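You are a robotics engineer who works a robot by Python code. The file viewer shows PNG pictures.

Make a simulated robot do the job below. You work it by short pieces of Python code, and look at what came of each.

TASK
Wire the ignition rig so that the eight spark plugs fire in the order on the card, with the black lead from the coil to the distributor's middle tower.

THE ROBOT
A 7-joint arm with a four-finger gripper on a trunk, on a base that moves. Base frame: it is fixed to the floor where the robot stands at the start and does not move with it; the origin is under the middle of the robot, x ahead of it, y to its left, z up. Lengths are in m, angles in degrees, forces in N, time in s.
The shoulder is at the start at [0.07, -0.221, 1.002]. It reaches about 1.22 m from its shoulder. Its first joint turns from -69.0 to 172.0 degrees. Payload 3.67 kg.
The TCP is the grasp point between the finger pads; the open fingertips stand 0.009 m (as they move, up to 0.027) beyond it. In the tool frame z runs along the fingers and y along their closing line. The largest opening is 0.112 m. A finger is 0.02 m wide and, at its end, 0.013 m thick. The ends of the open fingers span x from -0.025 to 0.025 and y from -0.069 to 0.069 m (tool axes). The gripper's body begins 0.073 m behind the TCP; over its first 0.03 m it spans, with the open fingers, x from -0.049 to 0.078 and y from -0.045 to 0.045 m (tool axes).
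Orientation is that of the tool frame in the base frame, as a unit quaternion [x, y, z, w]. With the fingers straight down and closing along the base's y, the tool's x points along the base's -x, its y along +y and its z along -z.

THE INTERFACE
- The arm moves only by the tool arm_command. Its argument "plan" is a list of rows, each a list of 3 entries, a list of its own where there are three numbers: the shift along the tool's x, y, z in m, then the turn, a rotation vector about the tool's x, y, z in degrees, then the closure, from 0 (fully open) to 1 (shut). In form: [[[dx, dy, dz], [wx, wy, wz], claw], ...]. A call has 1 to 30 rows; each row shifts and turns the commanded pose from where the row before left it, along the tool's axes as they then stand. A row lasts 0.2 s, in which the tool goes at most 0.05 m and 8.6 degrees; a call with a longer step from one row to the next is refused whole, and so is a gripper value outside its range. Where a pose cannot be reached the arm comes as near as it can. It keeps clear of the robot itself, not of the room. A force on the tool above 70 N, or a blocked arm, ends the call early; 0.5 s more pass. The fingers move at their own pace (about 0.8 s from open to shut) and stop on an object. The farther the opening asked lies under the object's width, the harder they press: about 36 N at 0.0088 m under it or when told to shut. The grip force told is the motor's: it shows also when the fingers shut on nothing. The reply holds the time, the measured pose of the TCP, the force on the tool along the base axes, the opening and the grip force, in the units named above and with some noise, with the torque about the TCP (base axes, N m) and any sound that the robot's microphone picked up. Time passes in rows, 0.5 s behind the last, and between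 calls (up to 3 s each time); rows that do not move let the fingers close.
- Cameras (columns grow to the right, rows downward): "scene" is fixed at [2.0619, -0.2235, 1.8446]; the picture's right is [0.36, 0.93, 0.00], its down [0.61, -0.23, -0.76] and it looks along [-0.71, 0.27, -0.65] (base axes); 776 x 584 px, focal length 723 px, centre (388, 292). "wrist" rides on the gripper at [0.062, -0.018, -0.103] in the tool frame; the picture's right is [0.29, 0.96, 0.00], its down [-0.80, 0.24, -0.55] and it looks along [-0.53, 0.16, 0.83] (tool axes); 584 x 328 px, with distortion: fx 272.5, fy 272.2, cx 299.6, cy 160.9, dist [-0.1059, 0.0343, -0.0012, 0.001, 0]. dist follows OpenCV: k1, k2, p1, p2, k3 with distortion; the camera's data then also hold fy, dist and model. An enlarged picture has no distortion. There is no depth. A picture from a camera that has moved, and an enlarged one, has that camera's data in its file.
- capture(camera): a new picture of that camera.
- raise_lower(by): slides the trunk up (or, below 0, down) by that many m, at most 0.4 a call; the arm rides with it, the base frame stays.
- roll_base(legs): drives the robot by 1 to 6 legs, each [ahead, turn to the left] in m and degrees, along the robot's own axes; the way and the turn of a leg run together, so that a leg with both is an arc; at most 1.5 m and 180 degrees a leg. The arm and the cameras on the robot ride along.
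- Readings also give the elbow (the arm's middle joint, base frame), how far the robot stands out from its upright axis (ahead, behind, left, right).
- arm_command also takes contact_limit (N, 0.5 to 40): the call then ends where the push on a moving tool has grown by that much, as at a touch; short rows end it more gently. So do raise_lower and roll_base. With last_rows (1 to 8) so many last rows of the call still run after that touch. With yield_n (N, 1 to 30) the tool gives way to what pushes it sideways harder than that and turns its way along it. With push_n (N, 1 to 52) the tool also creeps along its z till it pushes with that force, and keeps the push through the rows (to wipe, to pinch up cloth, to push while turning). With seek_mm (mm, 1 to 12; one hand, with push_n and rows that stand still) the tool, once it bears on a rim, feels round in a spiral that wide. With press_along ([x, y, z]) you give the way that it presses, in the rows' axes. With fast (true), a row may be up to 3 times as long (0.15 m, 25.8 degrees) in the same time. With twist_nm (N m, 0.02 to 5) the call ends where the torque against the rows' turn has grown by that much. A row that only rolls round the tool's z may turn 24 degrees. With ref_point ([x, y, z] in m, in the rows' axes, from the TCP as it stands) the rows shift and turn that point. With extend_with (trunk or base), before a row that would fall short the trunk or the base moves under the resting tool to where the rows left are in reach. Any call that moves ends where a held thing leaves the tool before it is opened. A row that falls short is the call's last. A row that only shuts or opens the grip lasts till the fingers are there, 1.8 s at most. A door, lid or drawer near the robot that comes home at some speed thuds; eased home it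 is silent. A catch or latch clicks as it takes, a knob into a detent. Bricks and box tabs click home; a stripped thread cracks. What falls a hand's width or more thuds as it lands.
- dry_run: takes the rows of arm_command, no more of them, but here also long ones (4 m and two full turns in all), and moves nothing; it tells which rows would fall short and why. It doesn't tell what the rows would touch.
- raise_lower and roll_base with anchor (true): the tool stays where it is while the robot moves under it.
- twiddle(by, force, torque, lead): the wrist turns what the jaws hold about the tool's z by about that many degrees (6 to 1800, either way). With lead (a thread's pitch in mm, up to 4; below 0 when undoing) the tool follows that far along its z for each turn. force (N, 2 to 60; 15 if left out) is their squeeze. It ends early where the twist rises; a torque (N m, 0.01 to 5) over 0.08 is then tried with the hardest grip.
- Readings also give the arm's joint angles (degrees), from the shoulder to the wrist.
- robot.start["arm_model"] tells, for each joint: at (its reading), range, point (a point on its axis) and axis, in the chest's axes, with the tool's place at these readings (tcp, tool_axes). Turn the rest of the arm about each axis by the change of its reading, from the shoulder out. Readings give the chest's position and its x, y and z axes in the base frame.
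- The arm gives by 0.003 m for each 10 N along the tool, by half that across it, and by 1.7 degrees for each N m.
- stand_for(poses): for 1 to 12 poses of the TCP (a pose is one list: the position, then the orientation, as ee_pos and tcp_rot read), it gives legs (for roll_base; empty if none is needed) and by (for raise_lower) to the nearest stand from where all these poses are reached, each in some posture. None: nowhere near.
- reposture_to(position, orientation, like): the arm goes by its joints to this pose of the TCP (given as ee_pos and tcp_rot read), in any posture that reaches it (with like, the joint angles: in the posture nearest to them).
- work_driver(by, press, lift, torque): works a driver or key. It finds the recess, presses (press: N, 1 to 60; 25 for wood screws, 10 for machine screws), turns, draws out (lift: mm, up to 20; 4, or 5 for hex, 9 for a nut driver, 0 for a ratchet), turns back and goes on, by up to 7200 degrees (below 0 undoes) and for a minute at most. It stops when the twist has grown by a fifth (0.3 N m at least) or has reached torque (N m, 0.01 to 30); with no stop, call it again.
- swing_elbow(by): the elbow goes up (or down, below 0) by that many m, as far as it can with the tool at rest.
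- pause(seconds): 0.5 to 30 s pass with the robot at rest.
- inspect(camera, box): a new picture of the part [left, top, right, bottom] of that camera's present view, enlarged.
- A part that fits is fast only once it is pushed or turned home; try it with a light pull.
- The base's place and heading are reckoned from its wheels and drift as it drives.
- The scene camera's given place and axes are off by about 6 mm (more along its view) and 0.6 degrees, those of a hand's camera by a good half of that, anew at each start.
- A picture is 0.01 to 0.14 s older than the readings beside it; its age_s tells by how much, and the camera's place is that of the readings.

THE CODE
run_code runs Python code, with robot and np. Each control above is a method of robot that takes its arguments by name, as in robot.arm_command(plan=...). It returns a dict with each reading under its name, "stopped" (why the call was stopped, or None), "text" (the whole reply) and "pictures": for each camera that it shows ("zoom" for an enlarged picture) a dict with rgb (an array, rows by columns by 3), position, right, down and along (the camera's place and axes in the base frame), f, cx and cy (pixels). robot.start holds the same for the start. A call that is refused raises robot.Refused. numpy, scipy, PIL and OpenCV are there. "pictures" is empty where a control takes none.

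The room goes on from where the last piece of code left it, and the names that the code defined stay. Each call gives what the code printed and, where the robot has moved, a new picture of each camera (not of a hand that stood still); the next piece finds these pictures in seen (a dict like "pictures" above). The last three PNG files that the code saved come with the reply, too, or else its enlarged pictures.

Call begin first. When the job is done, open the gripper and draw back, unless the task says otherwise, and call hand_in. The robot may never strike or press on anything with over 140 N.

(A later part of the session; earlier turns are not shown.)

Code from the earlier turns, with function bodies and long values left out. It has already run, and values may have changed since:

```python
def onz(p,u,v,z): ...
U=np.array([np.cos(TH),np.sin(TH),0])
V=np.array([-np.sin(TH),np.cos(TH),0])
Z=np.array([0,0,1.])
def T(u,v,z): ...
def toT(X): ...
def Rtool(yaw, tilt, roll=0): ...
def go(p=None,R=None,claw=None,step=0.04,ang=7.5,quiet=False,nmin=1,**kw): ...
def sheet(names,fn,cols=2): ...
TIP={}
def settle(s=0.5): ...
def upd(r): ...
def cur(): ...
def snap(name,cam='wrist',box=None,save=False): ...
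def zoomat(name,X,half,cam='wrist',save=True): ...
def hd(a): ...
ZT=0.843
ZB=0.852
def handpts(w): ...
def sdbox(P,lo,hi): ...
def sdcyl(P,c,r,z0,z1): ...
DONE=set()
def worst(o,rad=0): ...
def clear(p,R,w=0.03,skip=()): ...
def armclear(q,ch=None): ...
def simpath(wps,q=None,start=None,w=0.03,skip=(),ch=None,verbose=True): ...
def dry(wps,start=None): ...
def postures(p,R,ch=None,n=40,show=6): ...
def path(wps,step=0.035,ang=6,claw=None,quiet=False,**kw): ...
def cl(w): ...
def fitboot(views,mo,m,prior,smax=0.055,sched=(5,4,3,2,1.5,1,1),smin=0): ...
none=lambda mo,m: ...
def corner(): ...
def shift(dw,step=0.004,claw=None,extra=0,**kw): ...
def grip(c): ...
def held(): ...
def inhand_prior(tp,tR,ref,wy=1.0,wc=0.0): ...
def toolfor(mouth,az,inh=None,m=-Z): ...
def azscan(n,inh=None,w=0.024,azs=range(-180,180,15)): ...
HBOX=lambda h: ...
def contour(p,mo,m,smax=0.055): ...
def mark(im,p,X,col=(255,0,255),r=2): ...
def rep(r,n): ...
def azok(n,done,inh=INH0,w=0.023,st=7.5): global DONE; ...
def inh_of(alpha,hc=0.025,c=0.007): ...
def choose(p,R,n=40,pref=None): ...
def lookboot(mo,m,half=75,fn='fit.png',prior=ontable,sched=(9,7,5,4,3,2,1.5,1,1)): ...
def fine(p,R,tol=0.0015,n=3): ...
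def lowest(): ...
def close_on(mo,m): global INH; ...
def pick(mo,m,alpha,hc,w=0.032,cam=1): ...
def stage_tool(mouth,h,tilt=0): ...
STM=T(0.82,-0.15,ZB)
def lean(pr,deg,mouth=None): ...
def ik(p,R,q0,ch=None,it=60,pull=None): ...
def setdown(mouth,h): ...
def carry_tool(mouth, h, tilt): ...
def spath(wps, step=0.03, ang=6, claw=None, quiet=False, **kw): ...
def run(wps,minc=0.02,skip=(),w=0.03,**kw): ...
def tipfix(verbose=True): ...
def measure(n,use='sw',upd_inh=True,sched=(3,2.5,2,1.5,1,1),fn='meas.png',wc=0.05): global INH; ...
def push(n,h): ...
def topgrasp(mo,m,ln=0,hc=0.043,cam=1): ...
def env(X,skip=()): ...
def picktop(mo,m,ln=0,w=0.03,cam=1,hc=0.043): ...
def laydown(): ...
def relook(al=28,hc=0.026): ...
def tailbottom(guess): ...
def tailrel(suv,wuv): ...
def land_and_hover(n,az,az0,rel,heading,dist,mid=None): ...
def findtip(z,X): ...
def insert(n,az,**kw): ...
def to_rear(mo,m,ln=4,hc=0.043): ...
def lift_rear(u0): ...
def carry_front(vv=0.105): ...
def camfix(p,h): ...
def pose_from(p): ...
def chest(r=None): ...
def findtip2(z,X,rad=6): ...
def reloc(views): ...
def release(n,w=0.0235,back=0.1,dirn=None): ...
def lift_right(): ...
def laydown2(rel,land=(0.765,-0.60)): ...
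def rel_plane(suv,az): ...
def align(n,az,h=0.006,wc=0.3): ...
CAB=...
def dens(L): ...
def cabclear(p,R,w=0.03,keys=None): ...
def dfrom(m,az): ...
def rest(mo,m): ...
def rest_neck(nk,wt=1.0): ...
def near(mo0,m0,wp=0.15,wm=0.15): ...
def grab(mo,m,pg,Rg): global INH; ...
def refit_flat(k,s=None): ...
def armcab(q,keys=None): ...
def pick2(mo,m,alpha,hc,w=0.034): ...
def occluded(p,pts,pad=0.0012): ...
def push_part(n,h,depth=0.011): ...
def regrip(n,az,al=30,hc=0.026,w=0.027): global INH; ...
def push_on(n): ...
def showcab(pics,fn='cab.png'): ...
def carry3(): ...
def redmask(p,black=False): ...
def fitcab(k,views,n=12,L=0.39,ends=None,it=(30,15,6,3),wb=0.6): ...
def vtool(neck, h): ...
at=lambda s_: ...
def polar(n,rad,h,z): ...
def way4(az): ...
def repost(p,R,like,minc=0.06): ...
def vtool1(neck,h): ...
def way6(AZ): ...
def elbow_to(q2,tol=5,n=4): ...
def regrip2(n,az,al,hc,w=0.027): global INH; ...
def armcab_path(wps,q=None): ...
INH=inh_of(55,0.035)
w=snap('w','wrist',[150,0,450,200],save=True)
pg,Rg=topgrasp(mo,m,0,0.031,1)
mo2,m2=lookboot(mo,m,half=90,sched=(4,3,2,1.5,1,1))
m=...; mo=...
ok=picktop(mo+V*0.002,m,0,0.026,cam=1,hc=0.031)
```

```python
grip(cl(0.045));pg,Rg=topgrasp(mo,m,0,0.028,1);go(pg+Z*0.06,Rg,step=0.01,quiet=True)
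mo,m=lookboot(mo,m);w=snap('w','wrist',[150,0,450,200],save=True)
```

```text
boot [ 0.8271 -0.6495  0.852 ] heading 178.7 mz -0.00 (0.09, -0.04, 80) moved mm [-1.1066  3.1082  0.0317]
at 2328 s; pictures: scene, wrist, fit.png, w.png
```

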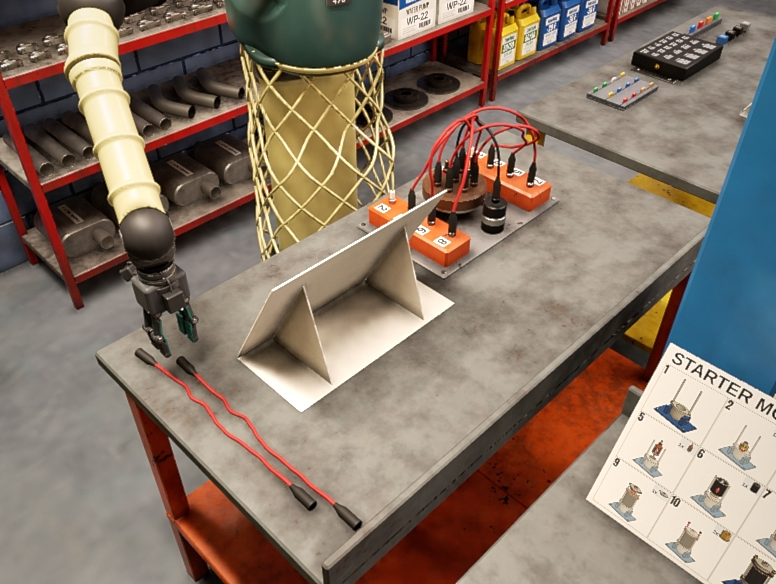

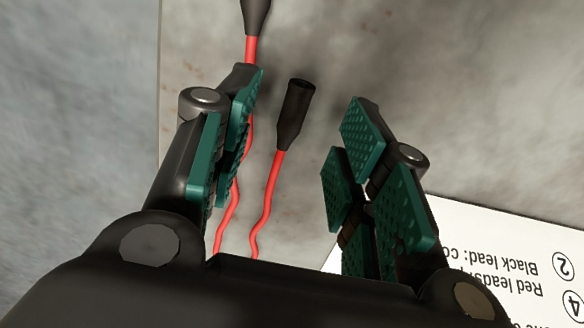

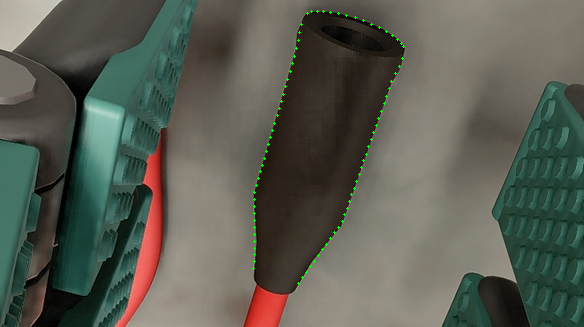

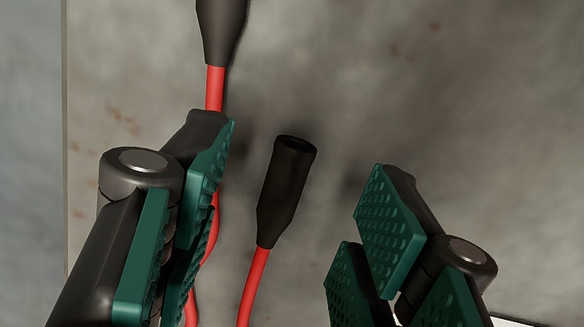

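```python
m[2]=0;m/=np.linalg.norm(m);mo[2]=ZB
def picktop2(mo,m,hc=0.028,w=0.026,off=np.zeros(3)):
    pg,Rg=topgrasp(mo+off,m,0,hc,1)
    go(pg+Z*0.022,Rg,claw=cl(w),step=0.01,quiet=True);settle(0.8);print('pre err',fine(pg+Z*0.022,Rg,0.0012))
    r=shift(-Z*0.014,step=0.003,contact_limit=3);settle(0.5);print('mid',toT(cur()[0]-pg)*1000)
    for i in range(14):
        r=shift(-Z*0.001,step=0.001,extra=3);F=r['mean force'][2];print('z %.4f F %.1f'%(lowest(),F),end=' | ')
        if F>2.5: break
    snap('w1','wrist',[220,40,380,220],save=True);zoomat('s1',mo+Z*0.01,65,'scene')
    return mo,m
picktop2(mo,m)
```

```text
pre err [-0.1608 -0.6788 -0.7413]
mid [ 1.5854 -0.37    7.4723]
z 0.8527 F 0.1 | z 0.8508 F 0.2 | z 0.8503 F -0.1 | z 0.8504 F 0.0 | z 0.8504 F 0.3 | z 0.8484 F 0.2 | z 0.8477 F -0.0 | z 0.8472 F 1.6 | z 0.8471 F 3.9 |
at 2342 s; pictures: scene, wrist, w1.png, s1.png
```

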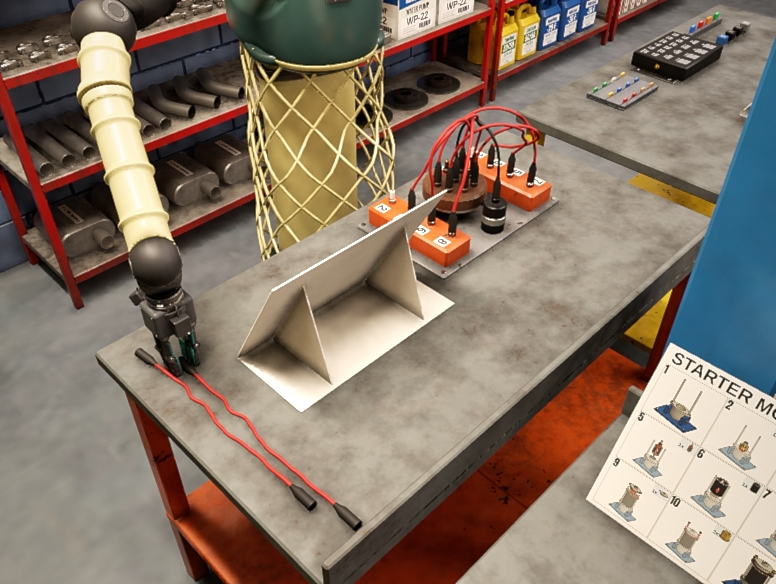

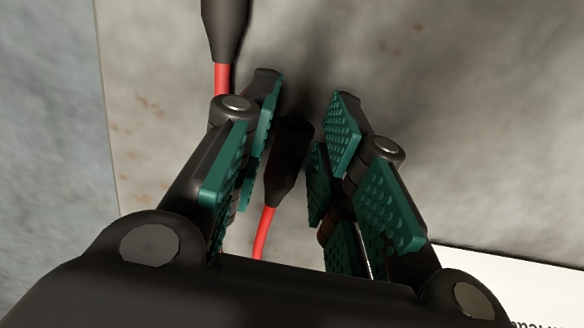

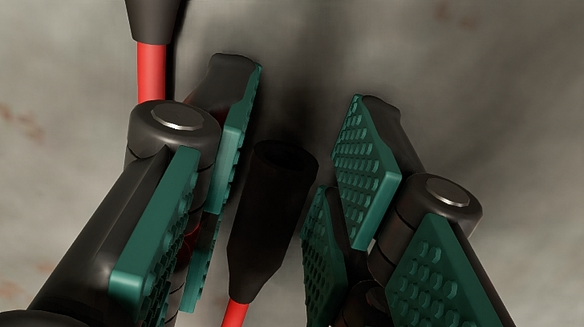

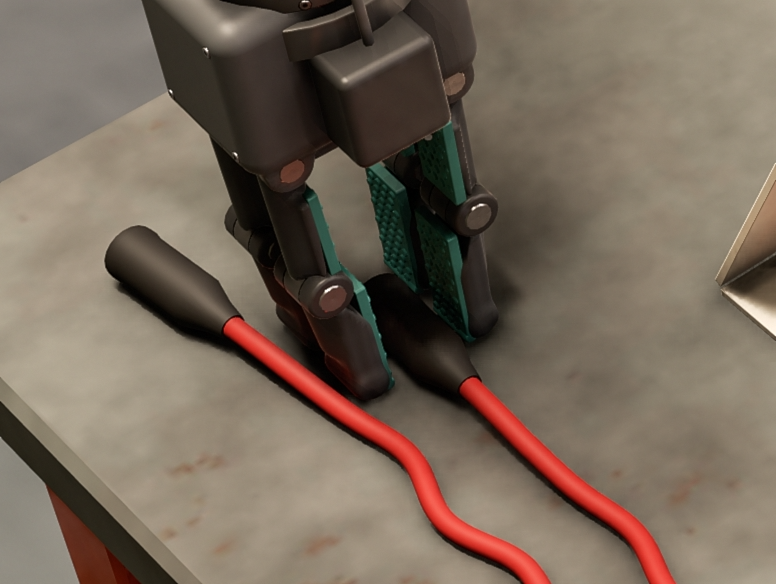

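```python
ok=close_on(mo,m)
w1=snap('w1','wrist',[220,40,380,220])
r=shift(Z*0.03,step=0.003);r=settle(1.5);print(r['opening'],r['mean force'])
w2=snap('w2','wrist',[220,40,380,220]);sheet([w1['rgb'],w2['rgb']],'grab.png');zoomat('s1',mo+Z*0.02,65,'scene')
```

```text
grip 0.0184 35.8 [-0.49, -0.47, 0.23]
INH (array([0.0039, 0.    , 0.0163]), array([1.    , 0.    , 0.0017]))
0.0184 [0.05, -0.07, -0.23]
at 2348 s; pictures: scene, wrist, grab.png, s1.png
```

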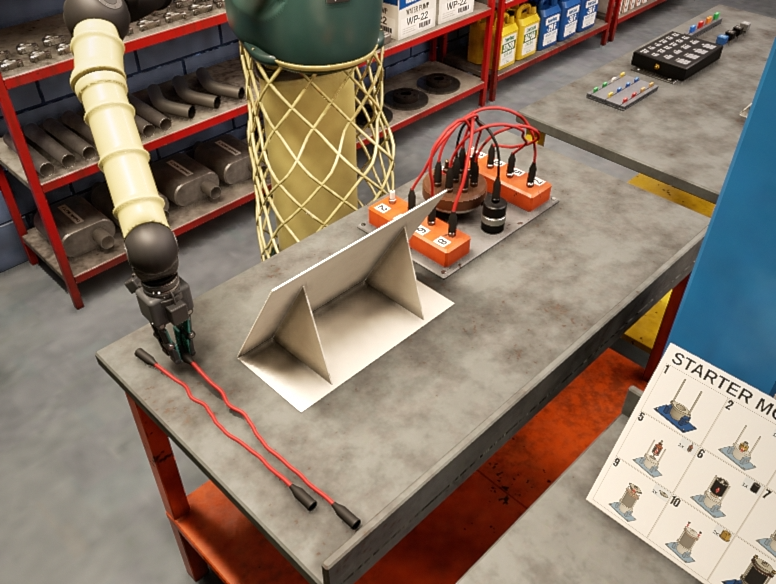

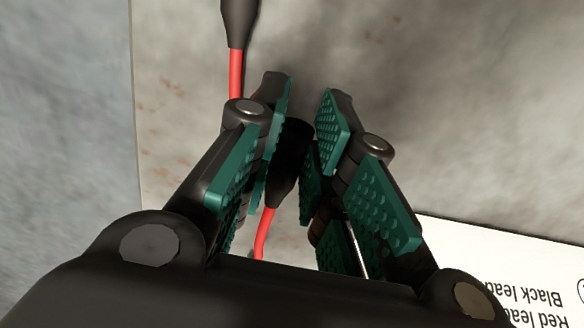

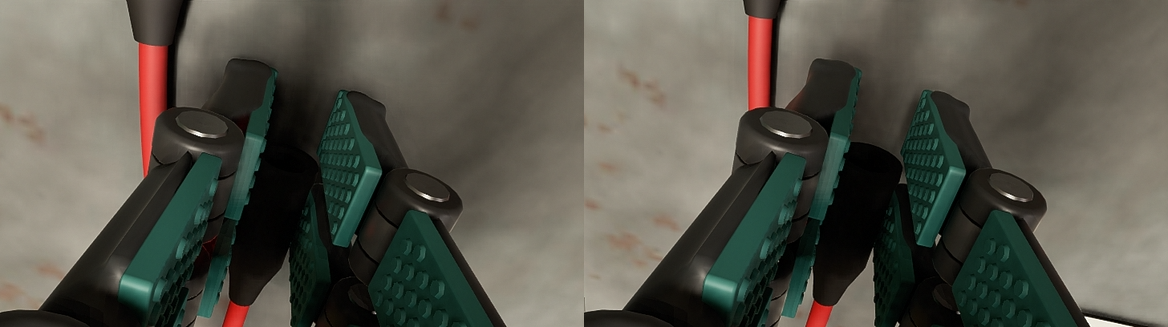

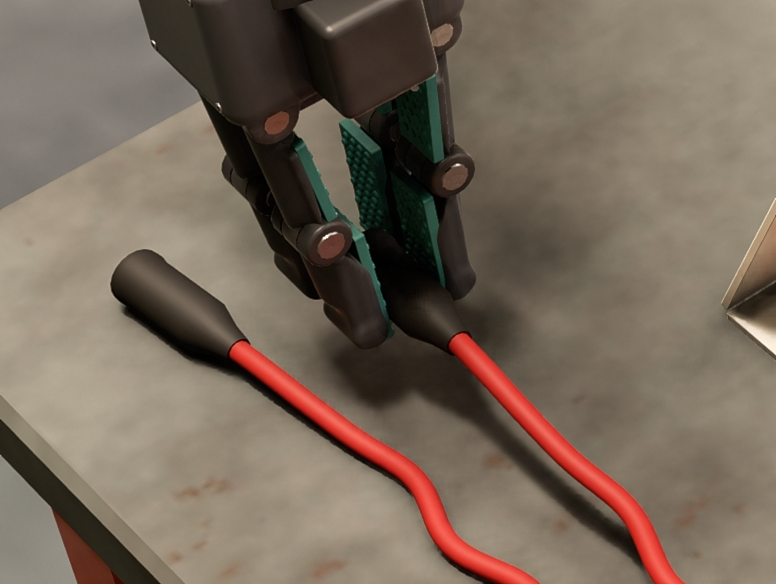

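```python
p,R=cur();r=spath([(p+Z*0.12+V*0.01,R)],step=0.01);settle(1)
w1=snap('w1','wrist',[240,90,340,230]);r=settle(6)
w2=snap('w2','wrist',[240,90,340,230]);sheet([w1['rgb'],w2['rgb']],'grab.png');zoomat('s1',held()[0]+U*0.05,80,'scene');print(r['opening'])
```

```text
t 2352.2 T [ 0.8294 -0.6398  1.0181] F [-0.1, -0.1, 0.6] op 0.0183 gf 36.2 q [104.4, 47.3, 44.0, 64.7, -63.7, -63.7, -14.3] stop None []
   err mm [-1.4  0.1 -0.3] elbow [ 0.41 -0.49  1.44] lean [0.0003, -0.0008]
0.0183
at 2359 s; pictures: scene, wrist, grab.png, s1.png
```

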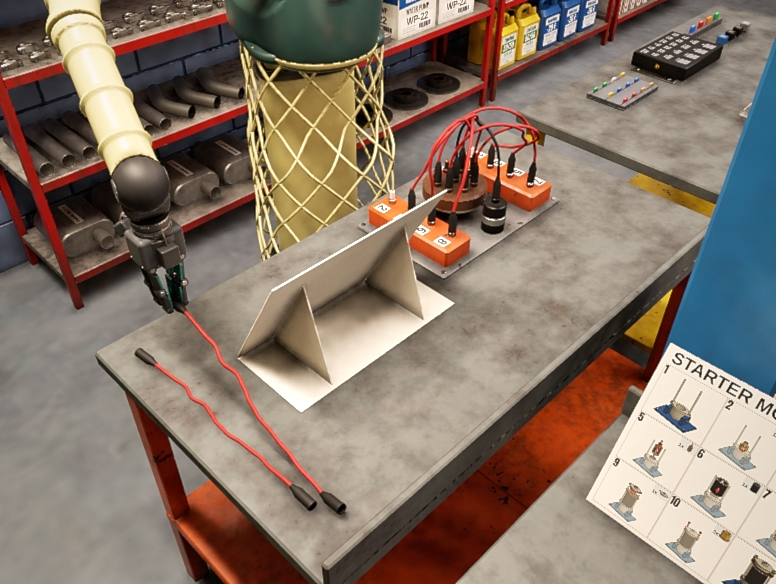

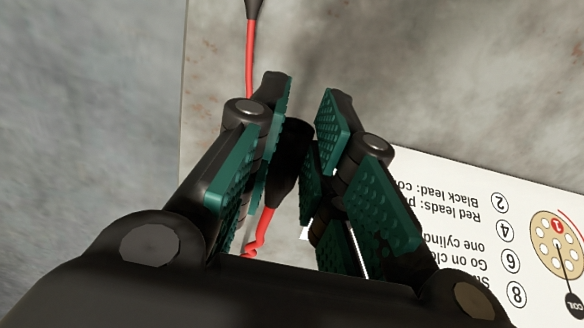

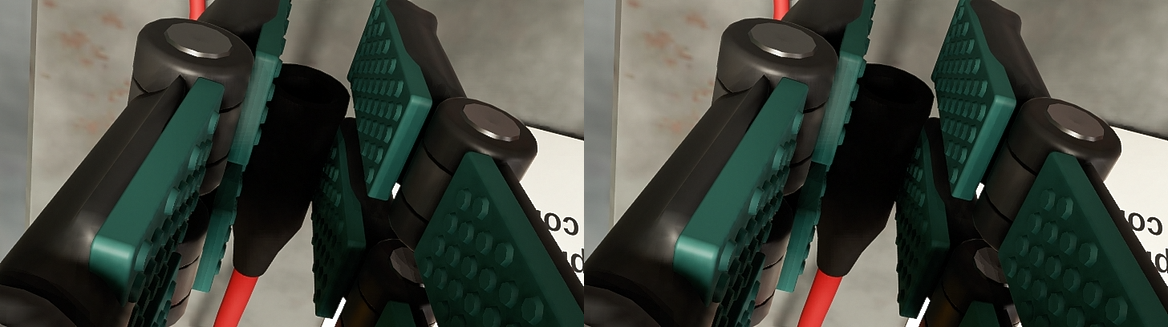

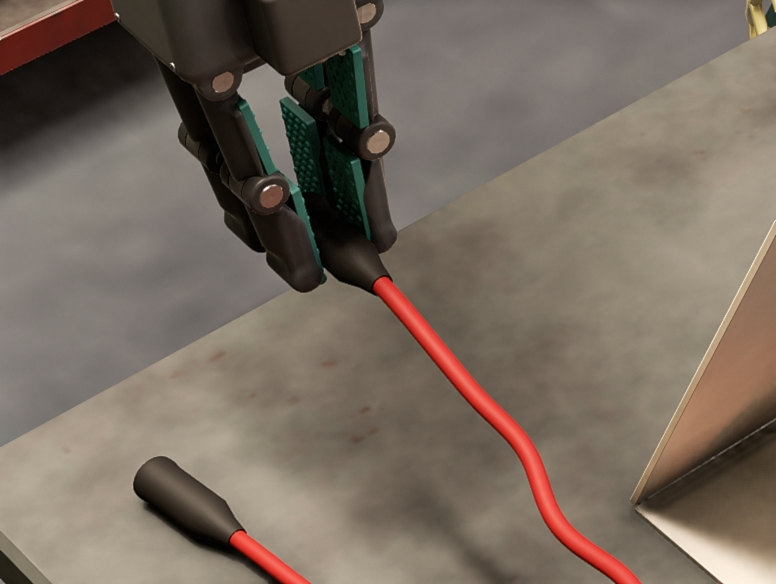

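```python
def lift_right2():
    c=toT(held()[0])
    wps=[stage_tool(T(min(c[0]-0.02,0.80),min(c[1],-0.63),1.10),180),stage_tool(T(0.78,-0.63,1.25),180),lean(stage_tool(T(0.76,-0.62,1.33),180),10)]
    if not run(wps,minc=0.0,step=0.015): return None
    settle(2)
    wps=[lean(stage_tool(T(0.76,-0.55,1.33),130,10),10),lean(stage_tool(T(0.785,-0.42,1.30),80,20),10)]
    r=run(wps,step=0.015,ang=3);settle(4);return r
r=lift_right2()
s2=snap('s2','scene',[60,0,460,420],save=True)
```

```text
sim True [135.  59.  45.  81. -67. -80. -11.] (0.1219, 'card')
every row is in reach
t 2366.0 T [ 0.7608 -0.62    1.3457] F [0.2, 0.1, -0.8] op 0.0183 gf 35.7 q [135.6, 59.2, 44.1, 80.7, -66.3, -79.3, -10.8] stop None []
   err mm [-0.2 -0.  -1.1] elbow [ 0.25 -0.5   1.56] lean [0.0002, -0.0009]
sim True [145.  45.  33. 108. -80. -71. 124.] (0.281, 'card')
every row is in reach
t 2380.0 T [ 0.7818 -0.4179  1.3153] F [-0.1, -0.5, -0.1] op 0.0184 gf 35.5 q [143.5, 46.5, 35.3, 107.8, -81.4, -72.9, 124.8] stop None []
   err mm [-0.6 -0.  -1.2] elbow [ 0.3  -0.44  1.65] lean [0.0004, -0.0006]
at 2384 s; pictures: scene, wrist, s2.png
```

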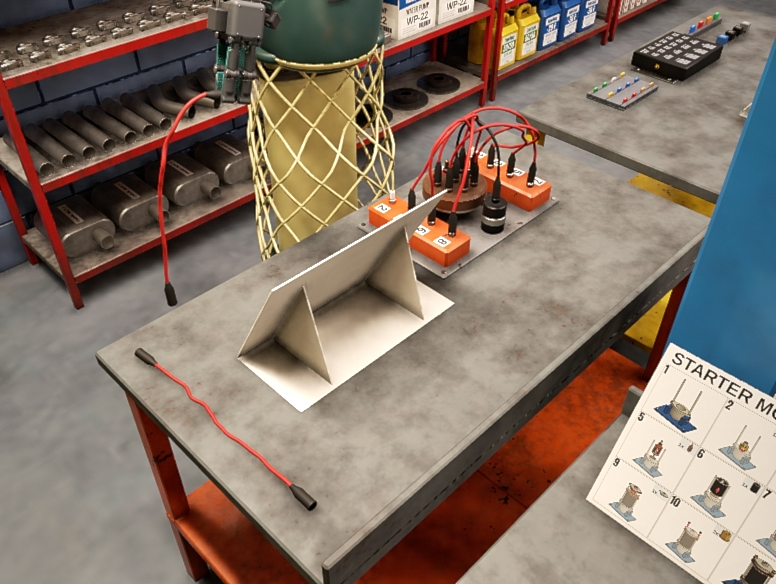

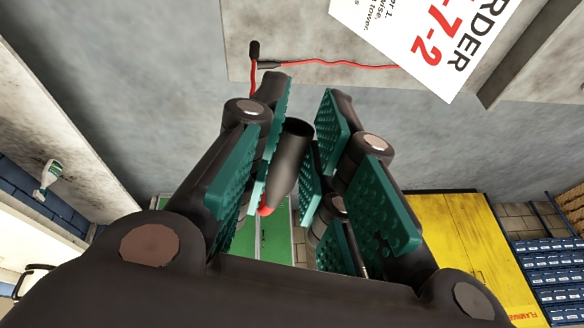

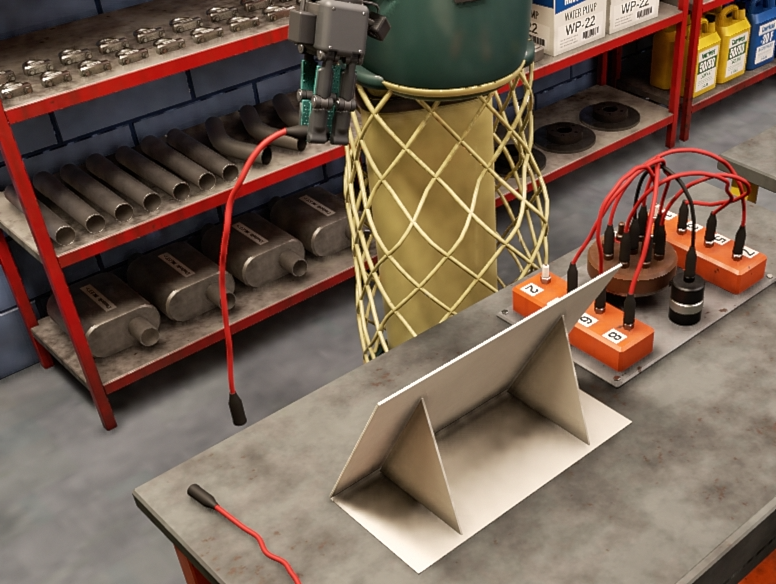

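```python
rel=tailrel((172,303),(254.5,45))
r=laydown2(rel,land=(0.77,-0.595))
if r:
    print(cabclear(*stage_tool(STM,80),0.034))
    mo,m=relook(30,0.027)
```

```text
tail bottom [ 0.746  -0.6022  0.9233] [0.0042, 0.0042] rel [-0.0379 -0.1823 -0.3756]
m0 [ 0.8079 -0.4127  1.2186]
sim True [139.  44.  36. 107. -83. -70. 127.] (0.2402, 'card')
every row is in reach
t 2386.9 T [ 0.8056 -0.4115  1.2758] F [1.2, -0.7, 0.2] op 0.0182 gf 35.8 q [139.1, 43.9, 35.5, 106.4, -82.7, -69.6, 127.1] stop None []
   err mm [ 0.5 -0.5  0.7] elbow [ 0.34 -0.44  1.64] lean [0.0002, -0.0005]
sim True [103.  32.  41. 105. -79. -39. 139.] (0.0369, 'bankR')
every row is in reach
t 2396.0 T [ 0.8211 -0.1546  0.9089] F [0.2, -0.6, -0.7] op 0.0182 gf 35.8 q [103.5, 31.5, 41.5, 105.1, -79.1, -39.2, 138.5] stop None []
   err mm [1.3 2.8 1.5] elbow [ 0.54 -0.42  1.45] lean [0.0003, -0.0004]
{'T4': 0.209, 'T5': 0.074, 'C': 0.183, 'T3': 0.039, 'T6': 0.142, 'T2': 0.132, 'T7': 0.137}
down at [ 0.8183 -0.1498  0.8512]
sim True [ 75.  53.  74.  91. -29. -52.  76.] (0.0456, 'bankR')
every row is in reach
t 2409.4 T [ 0.8088 -0.2037  0.9221] F [-0.4, -0.5, 0.4] op 0.0454 gf 0.0 q [75.8, 53.2, 72.7, 92.3, -28.4, -51.5, 76.3] stop None []
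   err mm [-0.8  2.9 -0.1] elbow [ 0.37 -0.5   1.27] lean [0.0001, -0.0007]
boot [ 0.8191 -0.1532  0.852 ] heading 81.0 mz 0.00 (0.06, -0.01, 86) moved mm [ 0.7983 -3.3495 -0.0272]
at 2410 s; pictures: scene, wrist, fit.png
```

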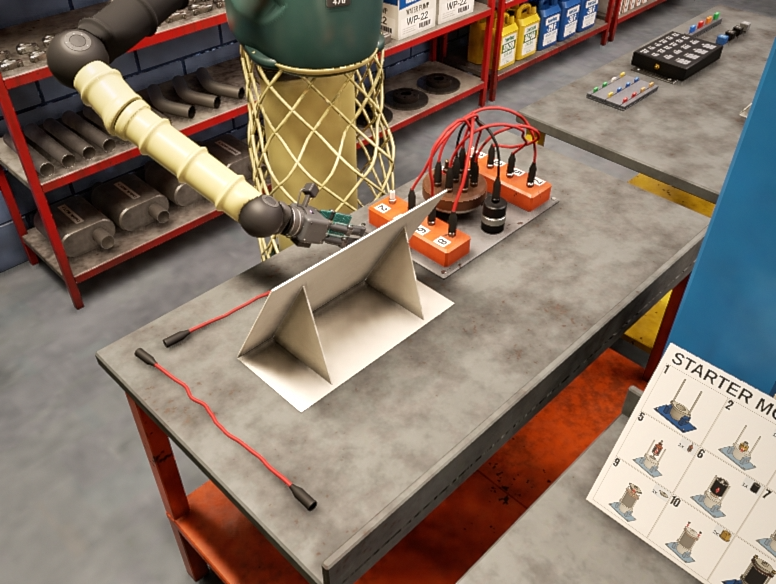

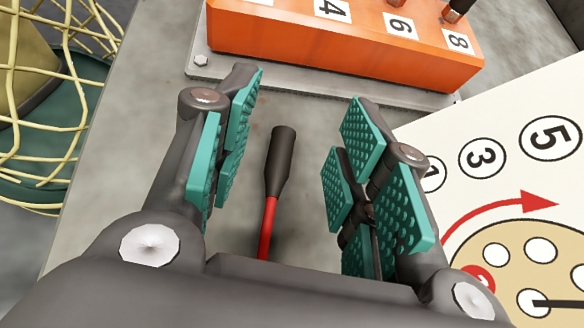

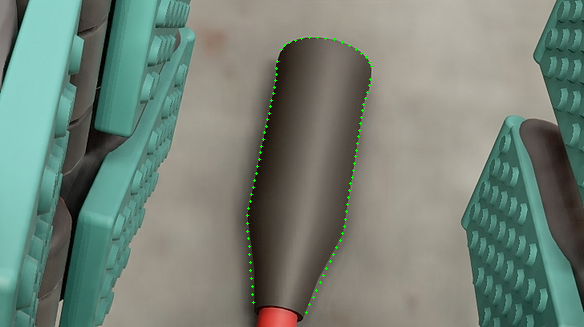

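```python
m[2]=0;m/=np.linalg.norm(m);mo[2]=ZB
ok=pick2(mo,m,30,0.027);print(ok)
azok('T1',DONE,INH,0.024)
print([(az,min(min(cabclear(*toolfor(TIP['T1']+Z*h,az),0.024).values()) for h in (-0.023,0,0.02))) for az in (-15,0,15,30,45,60)])
p,R=cur()
W=[(p+Z*0.06-V*0.01,R),carry_tool(T(0.80,-0.22,1.10),80,15),carry_tool(T(0.78,-0.22,1.28),85,45),toolfor(T(0.75,-0.12,1.42),-85),toolfor(T(0.72,0.0,1.46),-40),toolfor(T(0.72,0.10,1.46),15),toolfor(T(0.73,0.2,1.42),60),toolfor(T(0.74,0.26,1.30),80)]
print(armcab_path(W));ok,q,out=simpath(W);dry(W)
```

```text
pre err [ 0.8085 -1.1646 -0.3305]
boot moved [-0.9612 -0.5523 -0.087 ] deg 0.6 (0.07, 0.05, 86)
touch z 0.8434 [0.96, -0.56, 1.52] off [ 0.7824  0.8474 -1.6587]
grip 0.0185 36.0 [-0.03, 0.15, 0.94]
INH (array([-0.0062,  0.    ,  0.0396]), array([0.4975, 0.    , 0.8674]))
True
T1  -45:1 -37.5:2 -30:1 -22.5:1 -15:3 -7.5:5 0:5 7.5:5 15:4 22.5:2
[(-15, 0.011), (0, 0.016), (15, 0.022), (30, 0.022), (45, 0.019), (60, 0.014)]
[(0.135, 'T3'), (0.141, 'T3'), (0.202, 'T5'), (0.275, 'T5'), (0.33, 'T5'), (0.38, 'T5'), (0.337, 'T3'), (0.228, 'T7')]
 -> [ 0.8147 -0.1942  0.9371] ok [ 78.  52.  72.  92. -28. -52.  77.] [(0.0319, 'table'), (0.0654, 'table'), (0.1236, 'card')]
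 -> [ 0.7959 -0.2434  1.1323] ok [102.  59.  66. 104. -41. -58. 101.] [(0.0807, 'card'), (0.1048, 'card'), (0.162, 'card')]
 -> [ 0.7796 -0.2244  1.3199] ok [126.  51.  63. 109. -56. -78. 122.] [(0.1962, 'card'), (0.2296, 'card'), (0.2965, 'card')]
 -> [ 0.7478 -0.095   1.4513] ok [144.  27.  63. 116. -67. -96. 135.] [(0.307, 'card'), (0.3446, 'card'), (0.414, 'card')]
 -> [0.7008 0.0161 1.4913] ok [145.  30.  79. 126. -69. -88. 107.] [(0.3962, 'card'), (0.4364, 'card'), (0.5427, 'card')]
 -> [0.6958 0.0935 1.4913] ok [134.  35.  93. 129. -71. -73.  61.] [(0.4431, 'card'), (0.5257, 'card'), (0.6235, 'table')]
 -> [0.7174 0.1783 1.4513] ok [118.  28. 100. 124. -66. -66.  18.] [(0.4277, 'T2'), (0.4828, 'card'), (0.5539, 'card')]
 -> [0.7356 0.2353 1.3313] ok [106.  21.  95. 123. -71. -61.   0.] [(0.3108, 'T2'), (0.3786, 'card'), (0.4494, 'card')]
every row is in reach
at 2419 s; pictures: scene, wrist, fit.png
```

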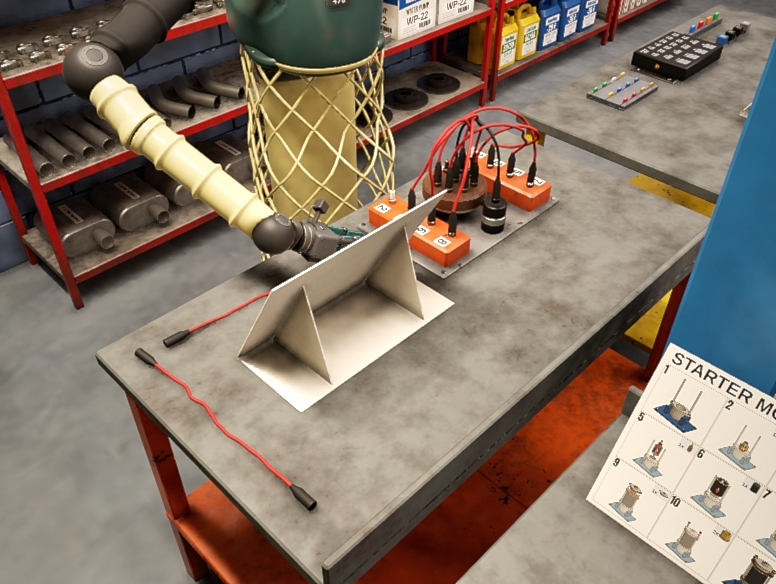

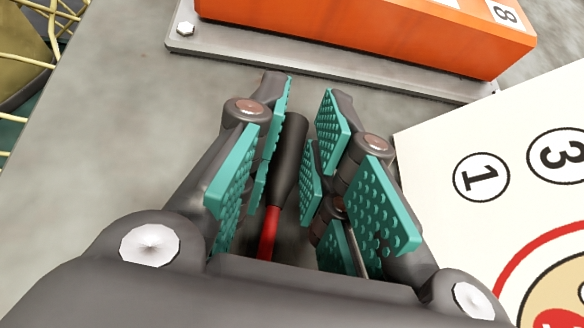

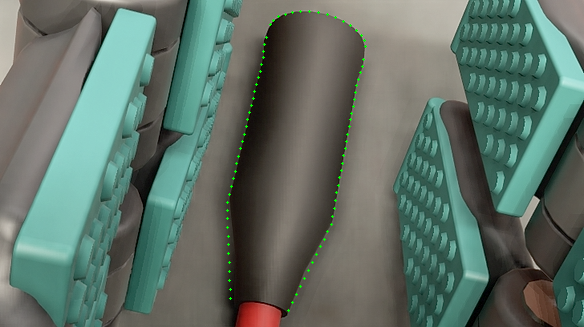

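```python
r=spath(W[:4],step=0.015,ang=3)
if r:
    settle(2);s1=snap('s1','scene',[200,0,600,300],save=True)
    r=spath(W[4:],step=0.015,ang=3);settle(4)
s2=snap('s2','scene',[330,0,630,225],save=True)
```

```text
t 2432.1 T [ 0.748  -0.0961  1.4514] F [0.1, 0.3, 0.2] op 0.0185 gf 35.8 q [144.7, 27.4, 63.3, 115.7, -66.3, -96.8, 134.7] stop None []
   err mm [ 0.6 -0.9  0.1] elbow [ 0.4  -0.32  1.74] lean [0.0001, -0.0004]
t 2452.4 T [0.7364 0.234  1.3317] F [0.5, -0.8, -0.2] op 0.0185 gf 36.6 q [106.8, 21.2, 95.6, 123.0, -70.6, -61.5, 0.0] stop None []
   err mm [ 1.3 -0.8  0.4] elbow [ 0.6  -0.34  1.51] lean [0.0002, -0.0003]
at 2457 s; pictures: scene, wrist, s1.png, s2.png
```

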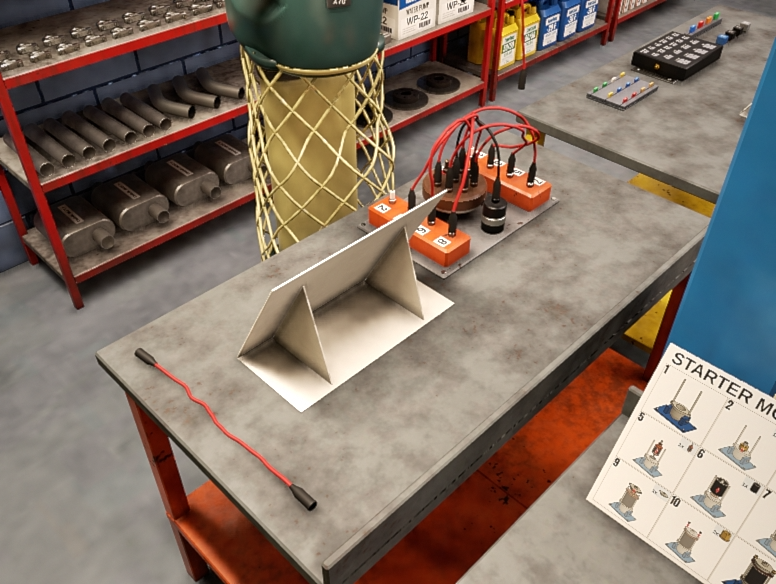

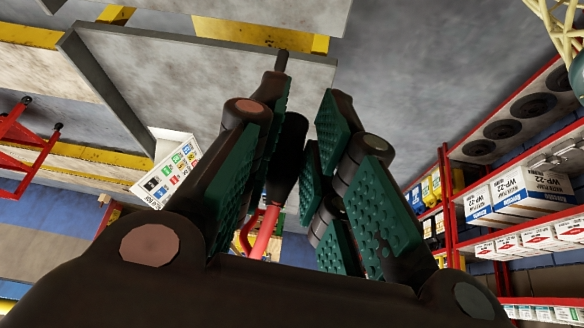

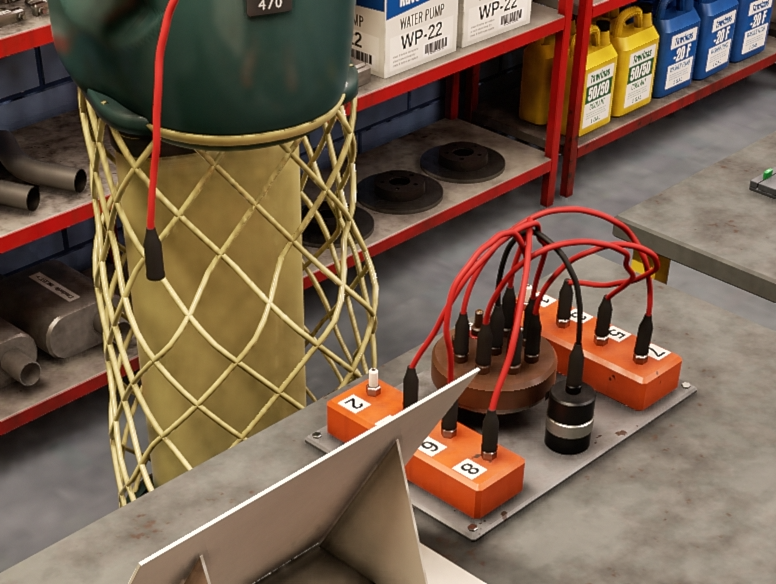

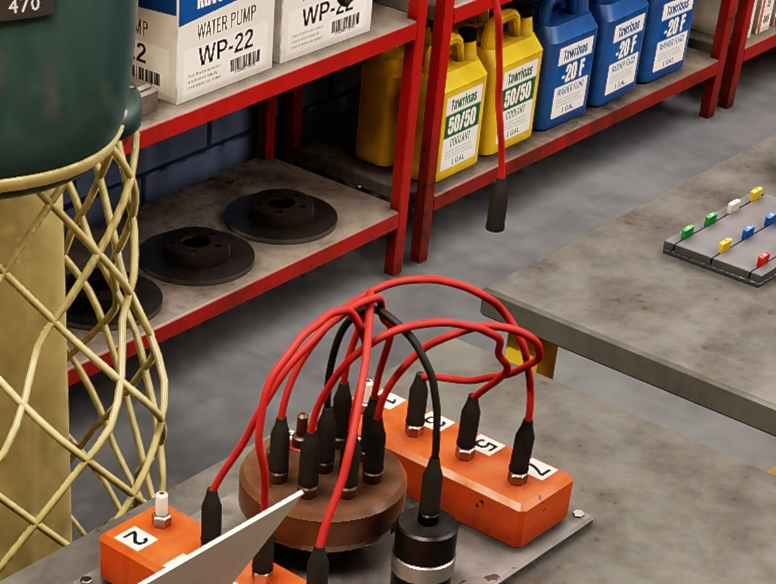

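```python
rel=tailrel((521,88),(284,51))
AZ=10
land=TIP['T1']+hd(93)*0.35;land[2]=ZT;m0=land-rel;print(toT(land),toT(m0))
W=[toolfor(m0+Z*0.05,80),toolfor(m0-Z*0.002,80),toolfor(m0-Z*0.03-V*0.045,70),toolfor(T(0.765,0.20,1.025),45),toolfor(TIP['T1']+Z*0.04-U*0.02+V*0.012,18),toolfor(TIP['T1']+Z*0.02,AZ)]
print(armcab_path(W));ok,q,out=simpath(W+[toolfor(TIP['T1']-Z*0.022,AZ)],w=0.02,skip=('T1',))
if ok and dry(W):
    r=spath(W[:1],step=0.012,contact_limit=5);elbow_to(25,tol=8);settle(3)
    r=spath(W[1:2],step=0.005,contact_limit=5);settle(1)
    r=run(W[2:],minc=0.005,step=0.01,ang=3,contact_limit=4,w=0.02);settle(1)
    if r: a,b=measure('T1')
    s2=snap('s2','scene',[360,60,600,240],save=True)
```

```text
tail bottom [0.787  0.4368 1.039 ] [0.0033, 0.0033] rel [ 0.0462  0.1784 -0.2614]
[0.7891 0.4821 0.843 ] [0.7429 0.3038 1.1044]
[(0.16, 'T7'), (0.129, 'T7'), (0.105, 'T2'), (0.056, 'T2'), (0.04, 'T2'), (0.021, 'T2')]
 -> [0.7386 0.279  1.1857] ok [100.  15.  84. 124. -87. -53.   7.] [(0.1956, 'P3'), (0.2365, 'T2'), (0.3456, 'T2')]
 -> [0.7386 0.279  1.1337] ok [ 97.  15.  80. 124. -93. -50.   8.] [(0.1499, 'P3'), (0.1874, 'T2'), (0.296, 'T2')]
 -> [0.7343 0.2352 1.1057] ok [  96.   19.   77.  129. -103.  -49.   21.] [(0.1195, 'T2'), (0.1715, 'T2'), (0.2791, 'T2')]
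 -> [0.7472 0.1822 1.0563] ok [  91.   23.   74.  132. -123.  -57.   51.] [(0.0683, 'T2'), (0.145, 'T2'), (0.2495, 'T7')]
 -> [0.7635 0.1369 1.0345] ok [  87.   24.   75.  132. -133.  -71.   77.] [(0.045, 'T2'), (0.1296, 'T7'), (0.2376, 'T7')]
 -> [0.7827 0.1283 1.0145] ok [  85.   23.   75.  130. -135.  -74.   83.] [(0.019, 'T2'), (0.105, 'T7'), (0.2133, 'T7')]
 -> [0.7827 0.1283 0.9725] ok [  82.   23.   72.  128. -140.  -73.   83.] [(0.0067, 'T8'), (0.0717, 'T7'), (0.1816, 'T7')]
every row is in reach
t 2463.8 T [0.7377 0.2809 1.1843] F [-0.6, 0.0, -0.7] op 0.0185 gf 36.0 q [98.8, 15.0, 84.7, 124.3, -87.9, -52.8, 6.6] stop None []
   err mm [-1.5  1.3 -1.5] elbow [ 0.64 -0.3   1.44] lean [0.0002, -0.0001]
q [87.3, 14.8, 97.3, 124.2, -91.6, -67.1, 6.5] elbow [ 0.65 -0.3   1.32]
t 2476.6 T [0.7383 0.2793 1.1358] F [-0.1, -0.6, -0.2] op 0.0185 gf 36.1 q [84.0, 15.3, 93.4, 124.4, -96.9, -64.9, 6.6] stop None []
   err mm [-0.3  0.1  2. ] elbow [ 0.65 -0.31  1.29] lean [0.0002, -0.0003]
sim True [  73.   25.   88.  130. -137.  -84.   73.] (0.019, 'T2')
every row is in reach
t 2487.9 T [0.7815 0.1291 1.0131] F [-0.1, 0.0, 0.0] op 0.0185 gf 35.9 q [71.2, 24.6, 88.6, 130.3, -137.6, -84.8, 72.8] stop None []
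   err mm [-1.4  0.3 -1.4] elbow [ 0.57 -0.36  1.18] lean [0.0002, -0.0002]
tipfix ['P1'] dx [ 1.46 -0.6   0.32] res 0.06
inhand [-6.4  0.6 38.9] alpha 31.1 by 0.033 (0.11, 0.01, 78)
mouth-tip (u,v,z) mm [ 0.2  0.4 19.5] axis [-0.025  0.029 -0.999]
at 2489 s; pictures: scene, wrist, meas.png, s2.png
```

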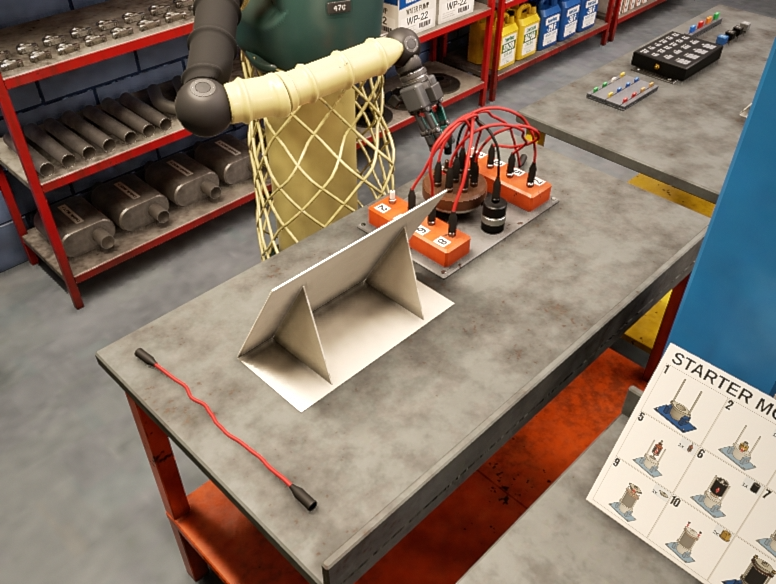

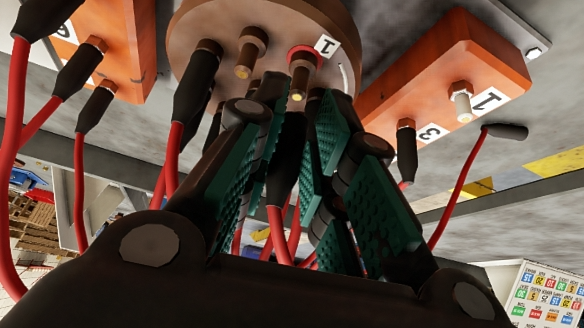

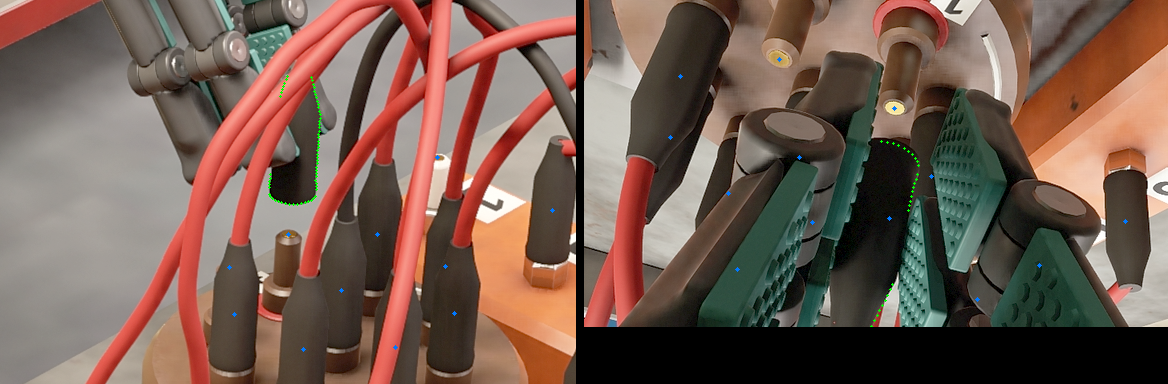

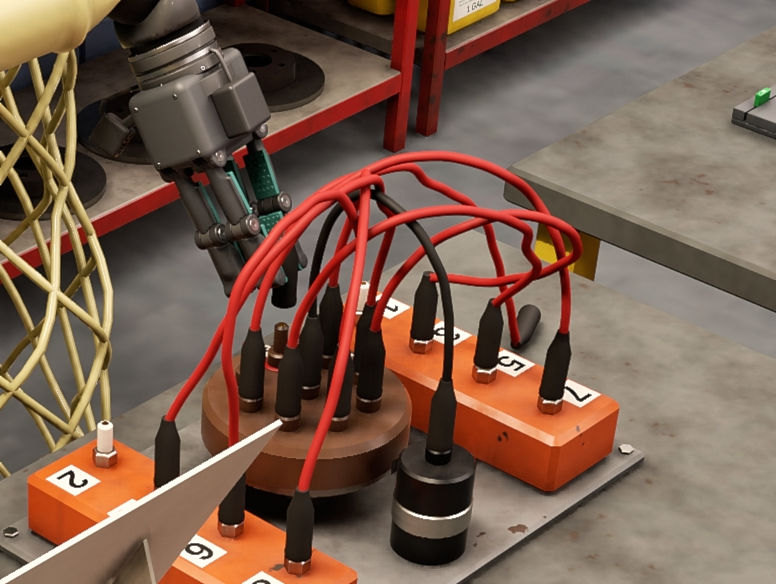

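```python
def insert2(n,az,h=0.009,**kw):
    spath([toolfor(TIP[n]+Z*h,az)],step=0.004,ang=2,quiet=True,contact_limit=5);settle(0.7)
    print('by kinematics',toT(held()[0]-TIP[n])*1000)
    for i in range(2):
        a,b=measure(n,wc=0.4,upd_inh=False,sched=(2,1.5,1,1));e=TIP[n]-a;e[2]=0
        if np.linalg.norm(e)<0.0009: break
        if np.linalg.norm(e)>0.0035: print('too far off');return None
        shift(e*0.7,step=0.001,extra=2)
    ok=push(n,a[2]-TIP[n][2]) and release(n,**kw)
    print('INSERTED' if ok else 'NOT DONE',n)
    settle(1);zoomat('s',TIP[n]+Z*0.01,65,'scene');return ok
b_=INH[1].copy();b_[1]*=0.5;INH=(INH[0],b_/np.linalg.norm(b_))
ok=insert2('T1',5,w=0.0245,back=0.09)
```

```text
by kinematics [-0.2167  0.267  10.5354]
tipfix ['P1'] dx [ 0.17 -0.97 -1.08] res 0.07
inhand [-5.9  1.1 39.2] alpha 31.6 by 0.041 (0.1, 0.0, 84)
mouth-tip (u,v,z) mm [-0.4 -0.5  8.8] axis [-0.011  0.018 -1.   ]
mouth-tip [-1.9  1.4 -3.5] F [ 0.4 -0.4 -0.2] op 0.0185 []
mouth-tip [-1.6 -0.7 -5.6] F [ 1.9 -0.6  0.7] op 0.0185 []
mouth-tip [-0.9  0.5 -7.6] F [0.6 0.7 3.4] op 0.0185 []
mouth-tip [ -0.8   1.1 -11.1] F [-1.  -1.1  3. ] op 0.0185 []
mouth-tip [  0.1   0.8 -14.2] F [-2.6  0.5  3.2] op 0.0185 []
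mouth-tip [ -2.2  -0.7 -15.2] F [0.1 0.3 6.2] op 0.0185 []
mouth-tip [ -0.7  -0.6 -14.9] F [-2.1  0.5  8.5] op 0.0185 []
mouth-tip [ -0.9   1.2 -15.9] F [-0.6  1.5  9.4] op 0.0185 []
mouth-tip [ -1.9   0.6 -19.1] F [-0.2  2.3  9.8] op 0.0185 []
mouth-tip [ -1.1   1.9 -20.3] F [ 2.   1.1 10.7] op 0.0185 ['heard: snap']
pull test mouth-tip [ -0.7   1.2 -20.1] F [ 0.7 -1.8 -5.3] op 0.0185 []
mouth-tip [ -0.6   1.1 -21.8] F [-1.6  1.2 -3.6] op 0.0185 []
mouth-tip [-17.1  -0.5  12. ] F [ 0.1 -0.2 -0.6] op 0.0241 []
INSERTED T1
at 2523 s; pictures: scene, wrist, meas.png, s.png
```

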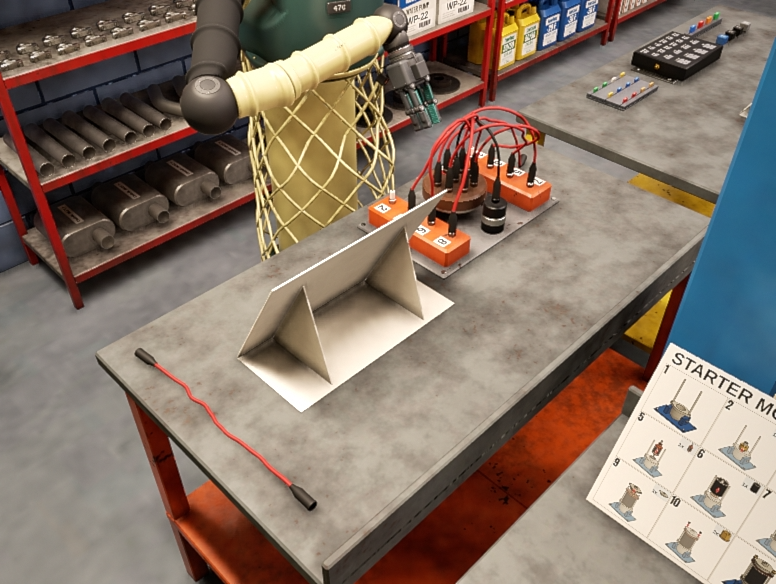

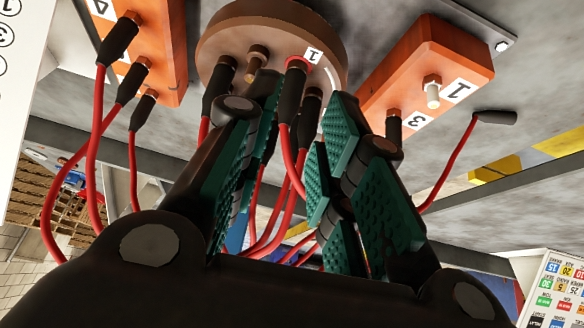

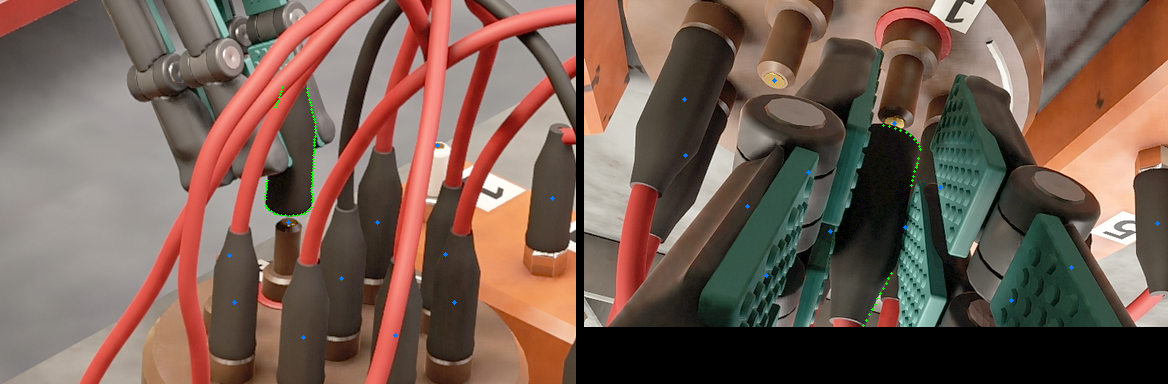

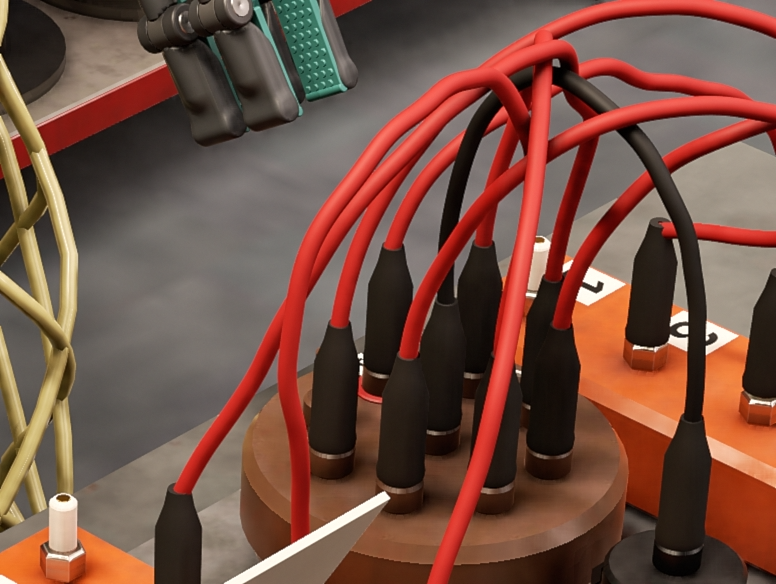

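```python
CAB['T1']=[(0.807,0.133,0.996),(0.815,0.16,1.04),(0.825,0.22,1.05),(0.835,0.30,1.01),(0.84,0.37,0.93),(0.84,0.42,0.852)]
p,R=cur()
r=run([(p+Z*0.1-U*0.01,R)],step=0.02,w=0.03)
r=upd(robot.swing_elbow(by=0.25));print(r['joint angles'],toT(r['elbow']))
mo=T(0.735,-0.70,ZB);m=hd(-172)
pg,Rg=topgrasp(mo,m,0,0.028,1)
wps=[(T(0.73,-0.1,1.22),Rtool(0,0)),(T(0.74,-0.55,1.18),Rg),(pg+Z*0.22,Rg),(pg+Z*0.09,Rg)]
print(armcab_path(wps));ok,q,out=simpath(wps+[(pg,Rg)],w=0.04)
r=run(wps,step=0.03,w=0.05,claw=cl(0.05));settle(1)
w=snap('w','wrist',[150,0,450,200],save=True)
```

```text
sim True [  78.   22.   99.  140. -125. -101.   84.] (0.0864, 'T1')
every row is in reach
t 2525.5 T [0.7253 0.1275 1.1507] F [0.2, 0.4, -0.5] op 0.0241 gf 0.1 q [81.6, 22.3, 96.4, 139.6, -123.5, -97.5, 85.2] stop None []
   err mm [ 2.1 -1.   0.7] elbow [ 0.61 -0.35  1.28] lean [0.0003, -0.0003]
[112.4, 19.2, 71.3, 139.7, -116.9, -70.6, 100.8] [ 0.5957 -0.3207  1.5229]
[(0.113, 'T7'), (0.19, 'T5'), (0.526, 'T5'), (0.623, 'T5')]
 -> [ 0.73 -0.1   1.22] ok [120.  43.  69. 125. -73. -78.  54.] [(0.1542, 'T1'), (0.2502, 'T1'), (0.3531, 'T1')]
 -> [ 0.74 -0.55  1.18] ok [115.  65.  62.  92. -80. -85.  -6.] [(0.2421, 'P4'), (0.2906, 'card'), (0.3571, 'card')]
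 -> [ 0.738  -0.6996  1.088 ] ok [106.  62.  61.  71. -78. -78. -25.] [(0.209, 'card'), (0.2457, 'card'), (0.3122, 'card')]
 -> [ 0.738  -0.6996  0.958 ] ok [ 96.  59.  60.  67. -77. -68. -26.] [(0.094, 'table'), (0.1798, 'card'), (0.2463, 'card')]
 -> [ 0.738  -0.6996  0.868 ] ok [ 88.  56.  59.  62. -75. -61. -28.] [(0.004, 'table'), (0.1, 'table'), (0.2007, 'card')]
sim True [ 96.  59.  60.  67. -77. -68. -26.] (0.094, 'table')
every row is in reach
t 2538.2 T [ 0.7397 -0.697   0.9586] F [-0.7, -0.3, 0.2] op 0.0493 gf 0.0 q [95.6, 59.3, 60.0, 67.3, -77.0, -68.1, -26.1] stop None []
   err mm [0.5 3.1 0.6] elbow [ 0.32 -0.52  1.36] lean [0.0004, -0.0009]
at 2539 s; pictures: scene, wrist, w.png
```

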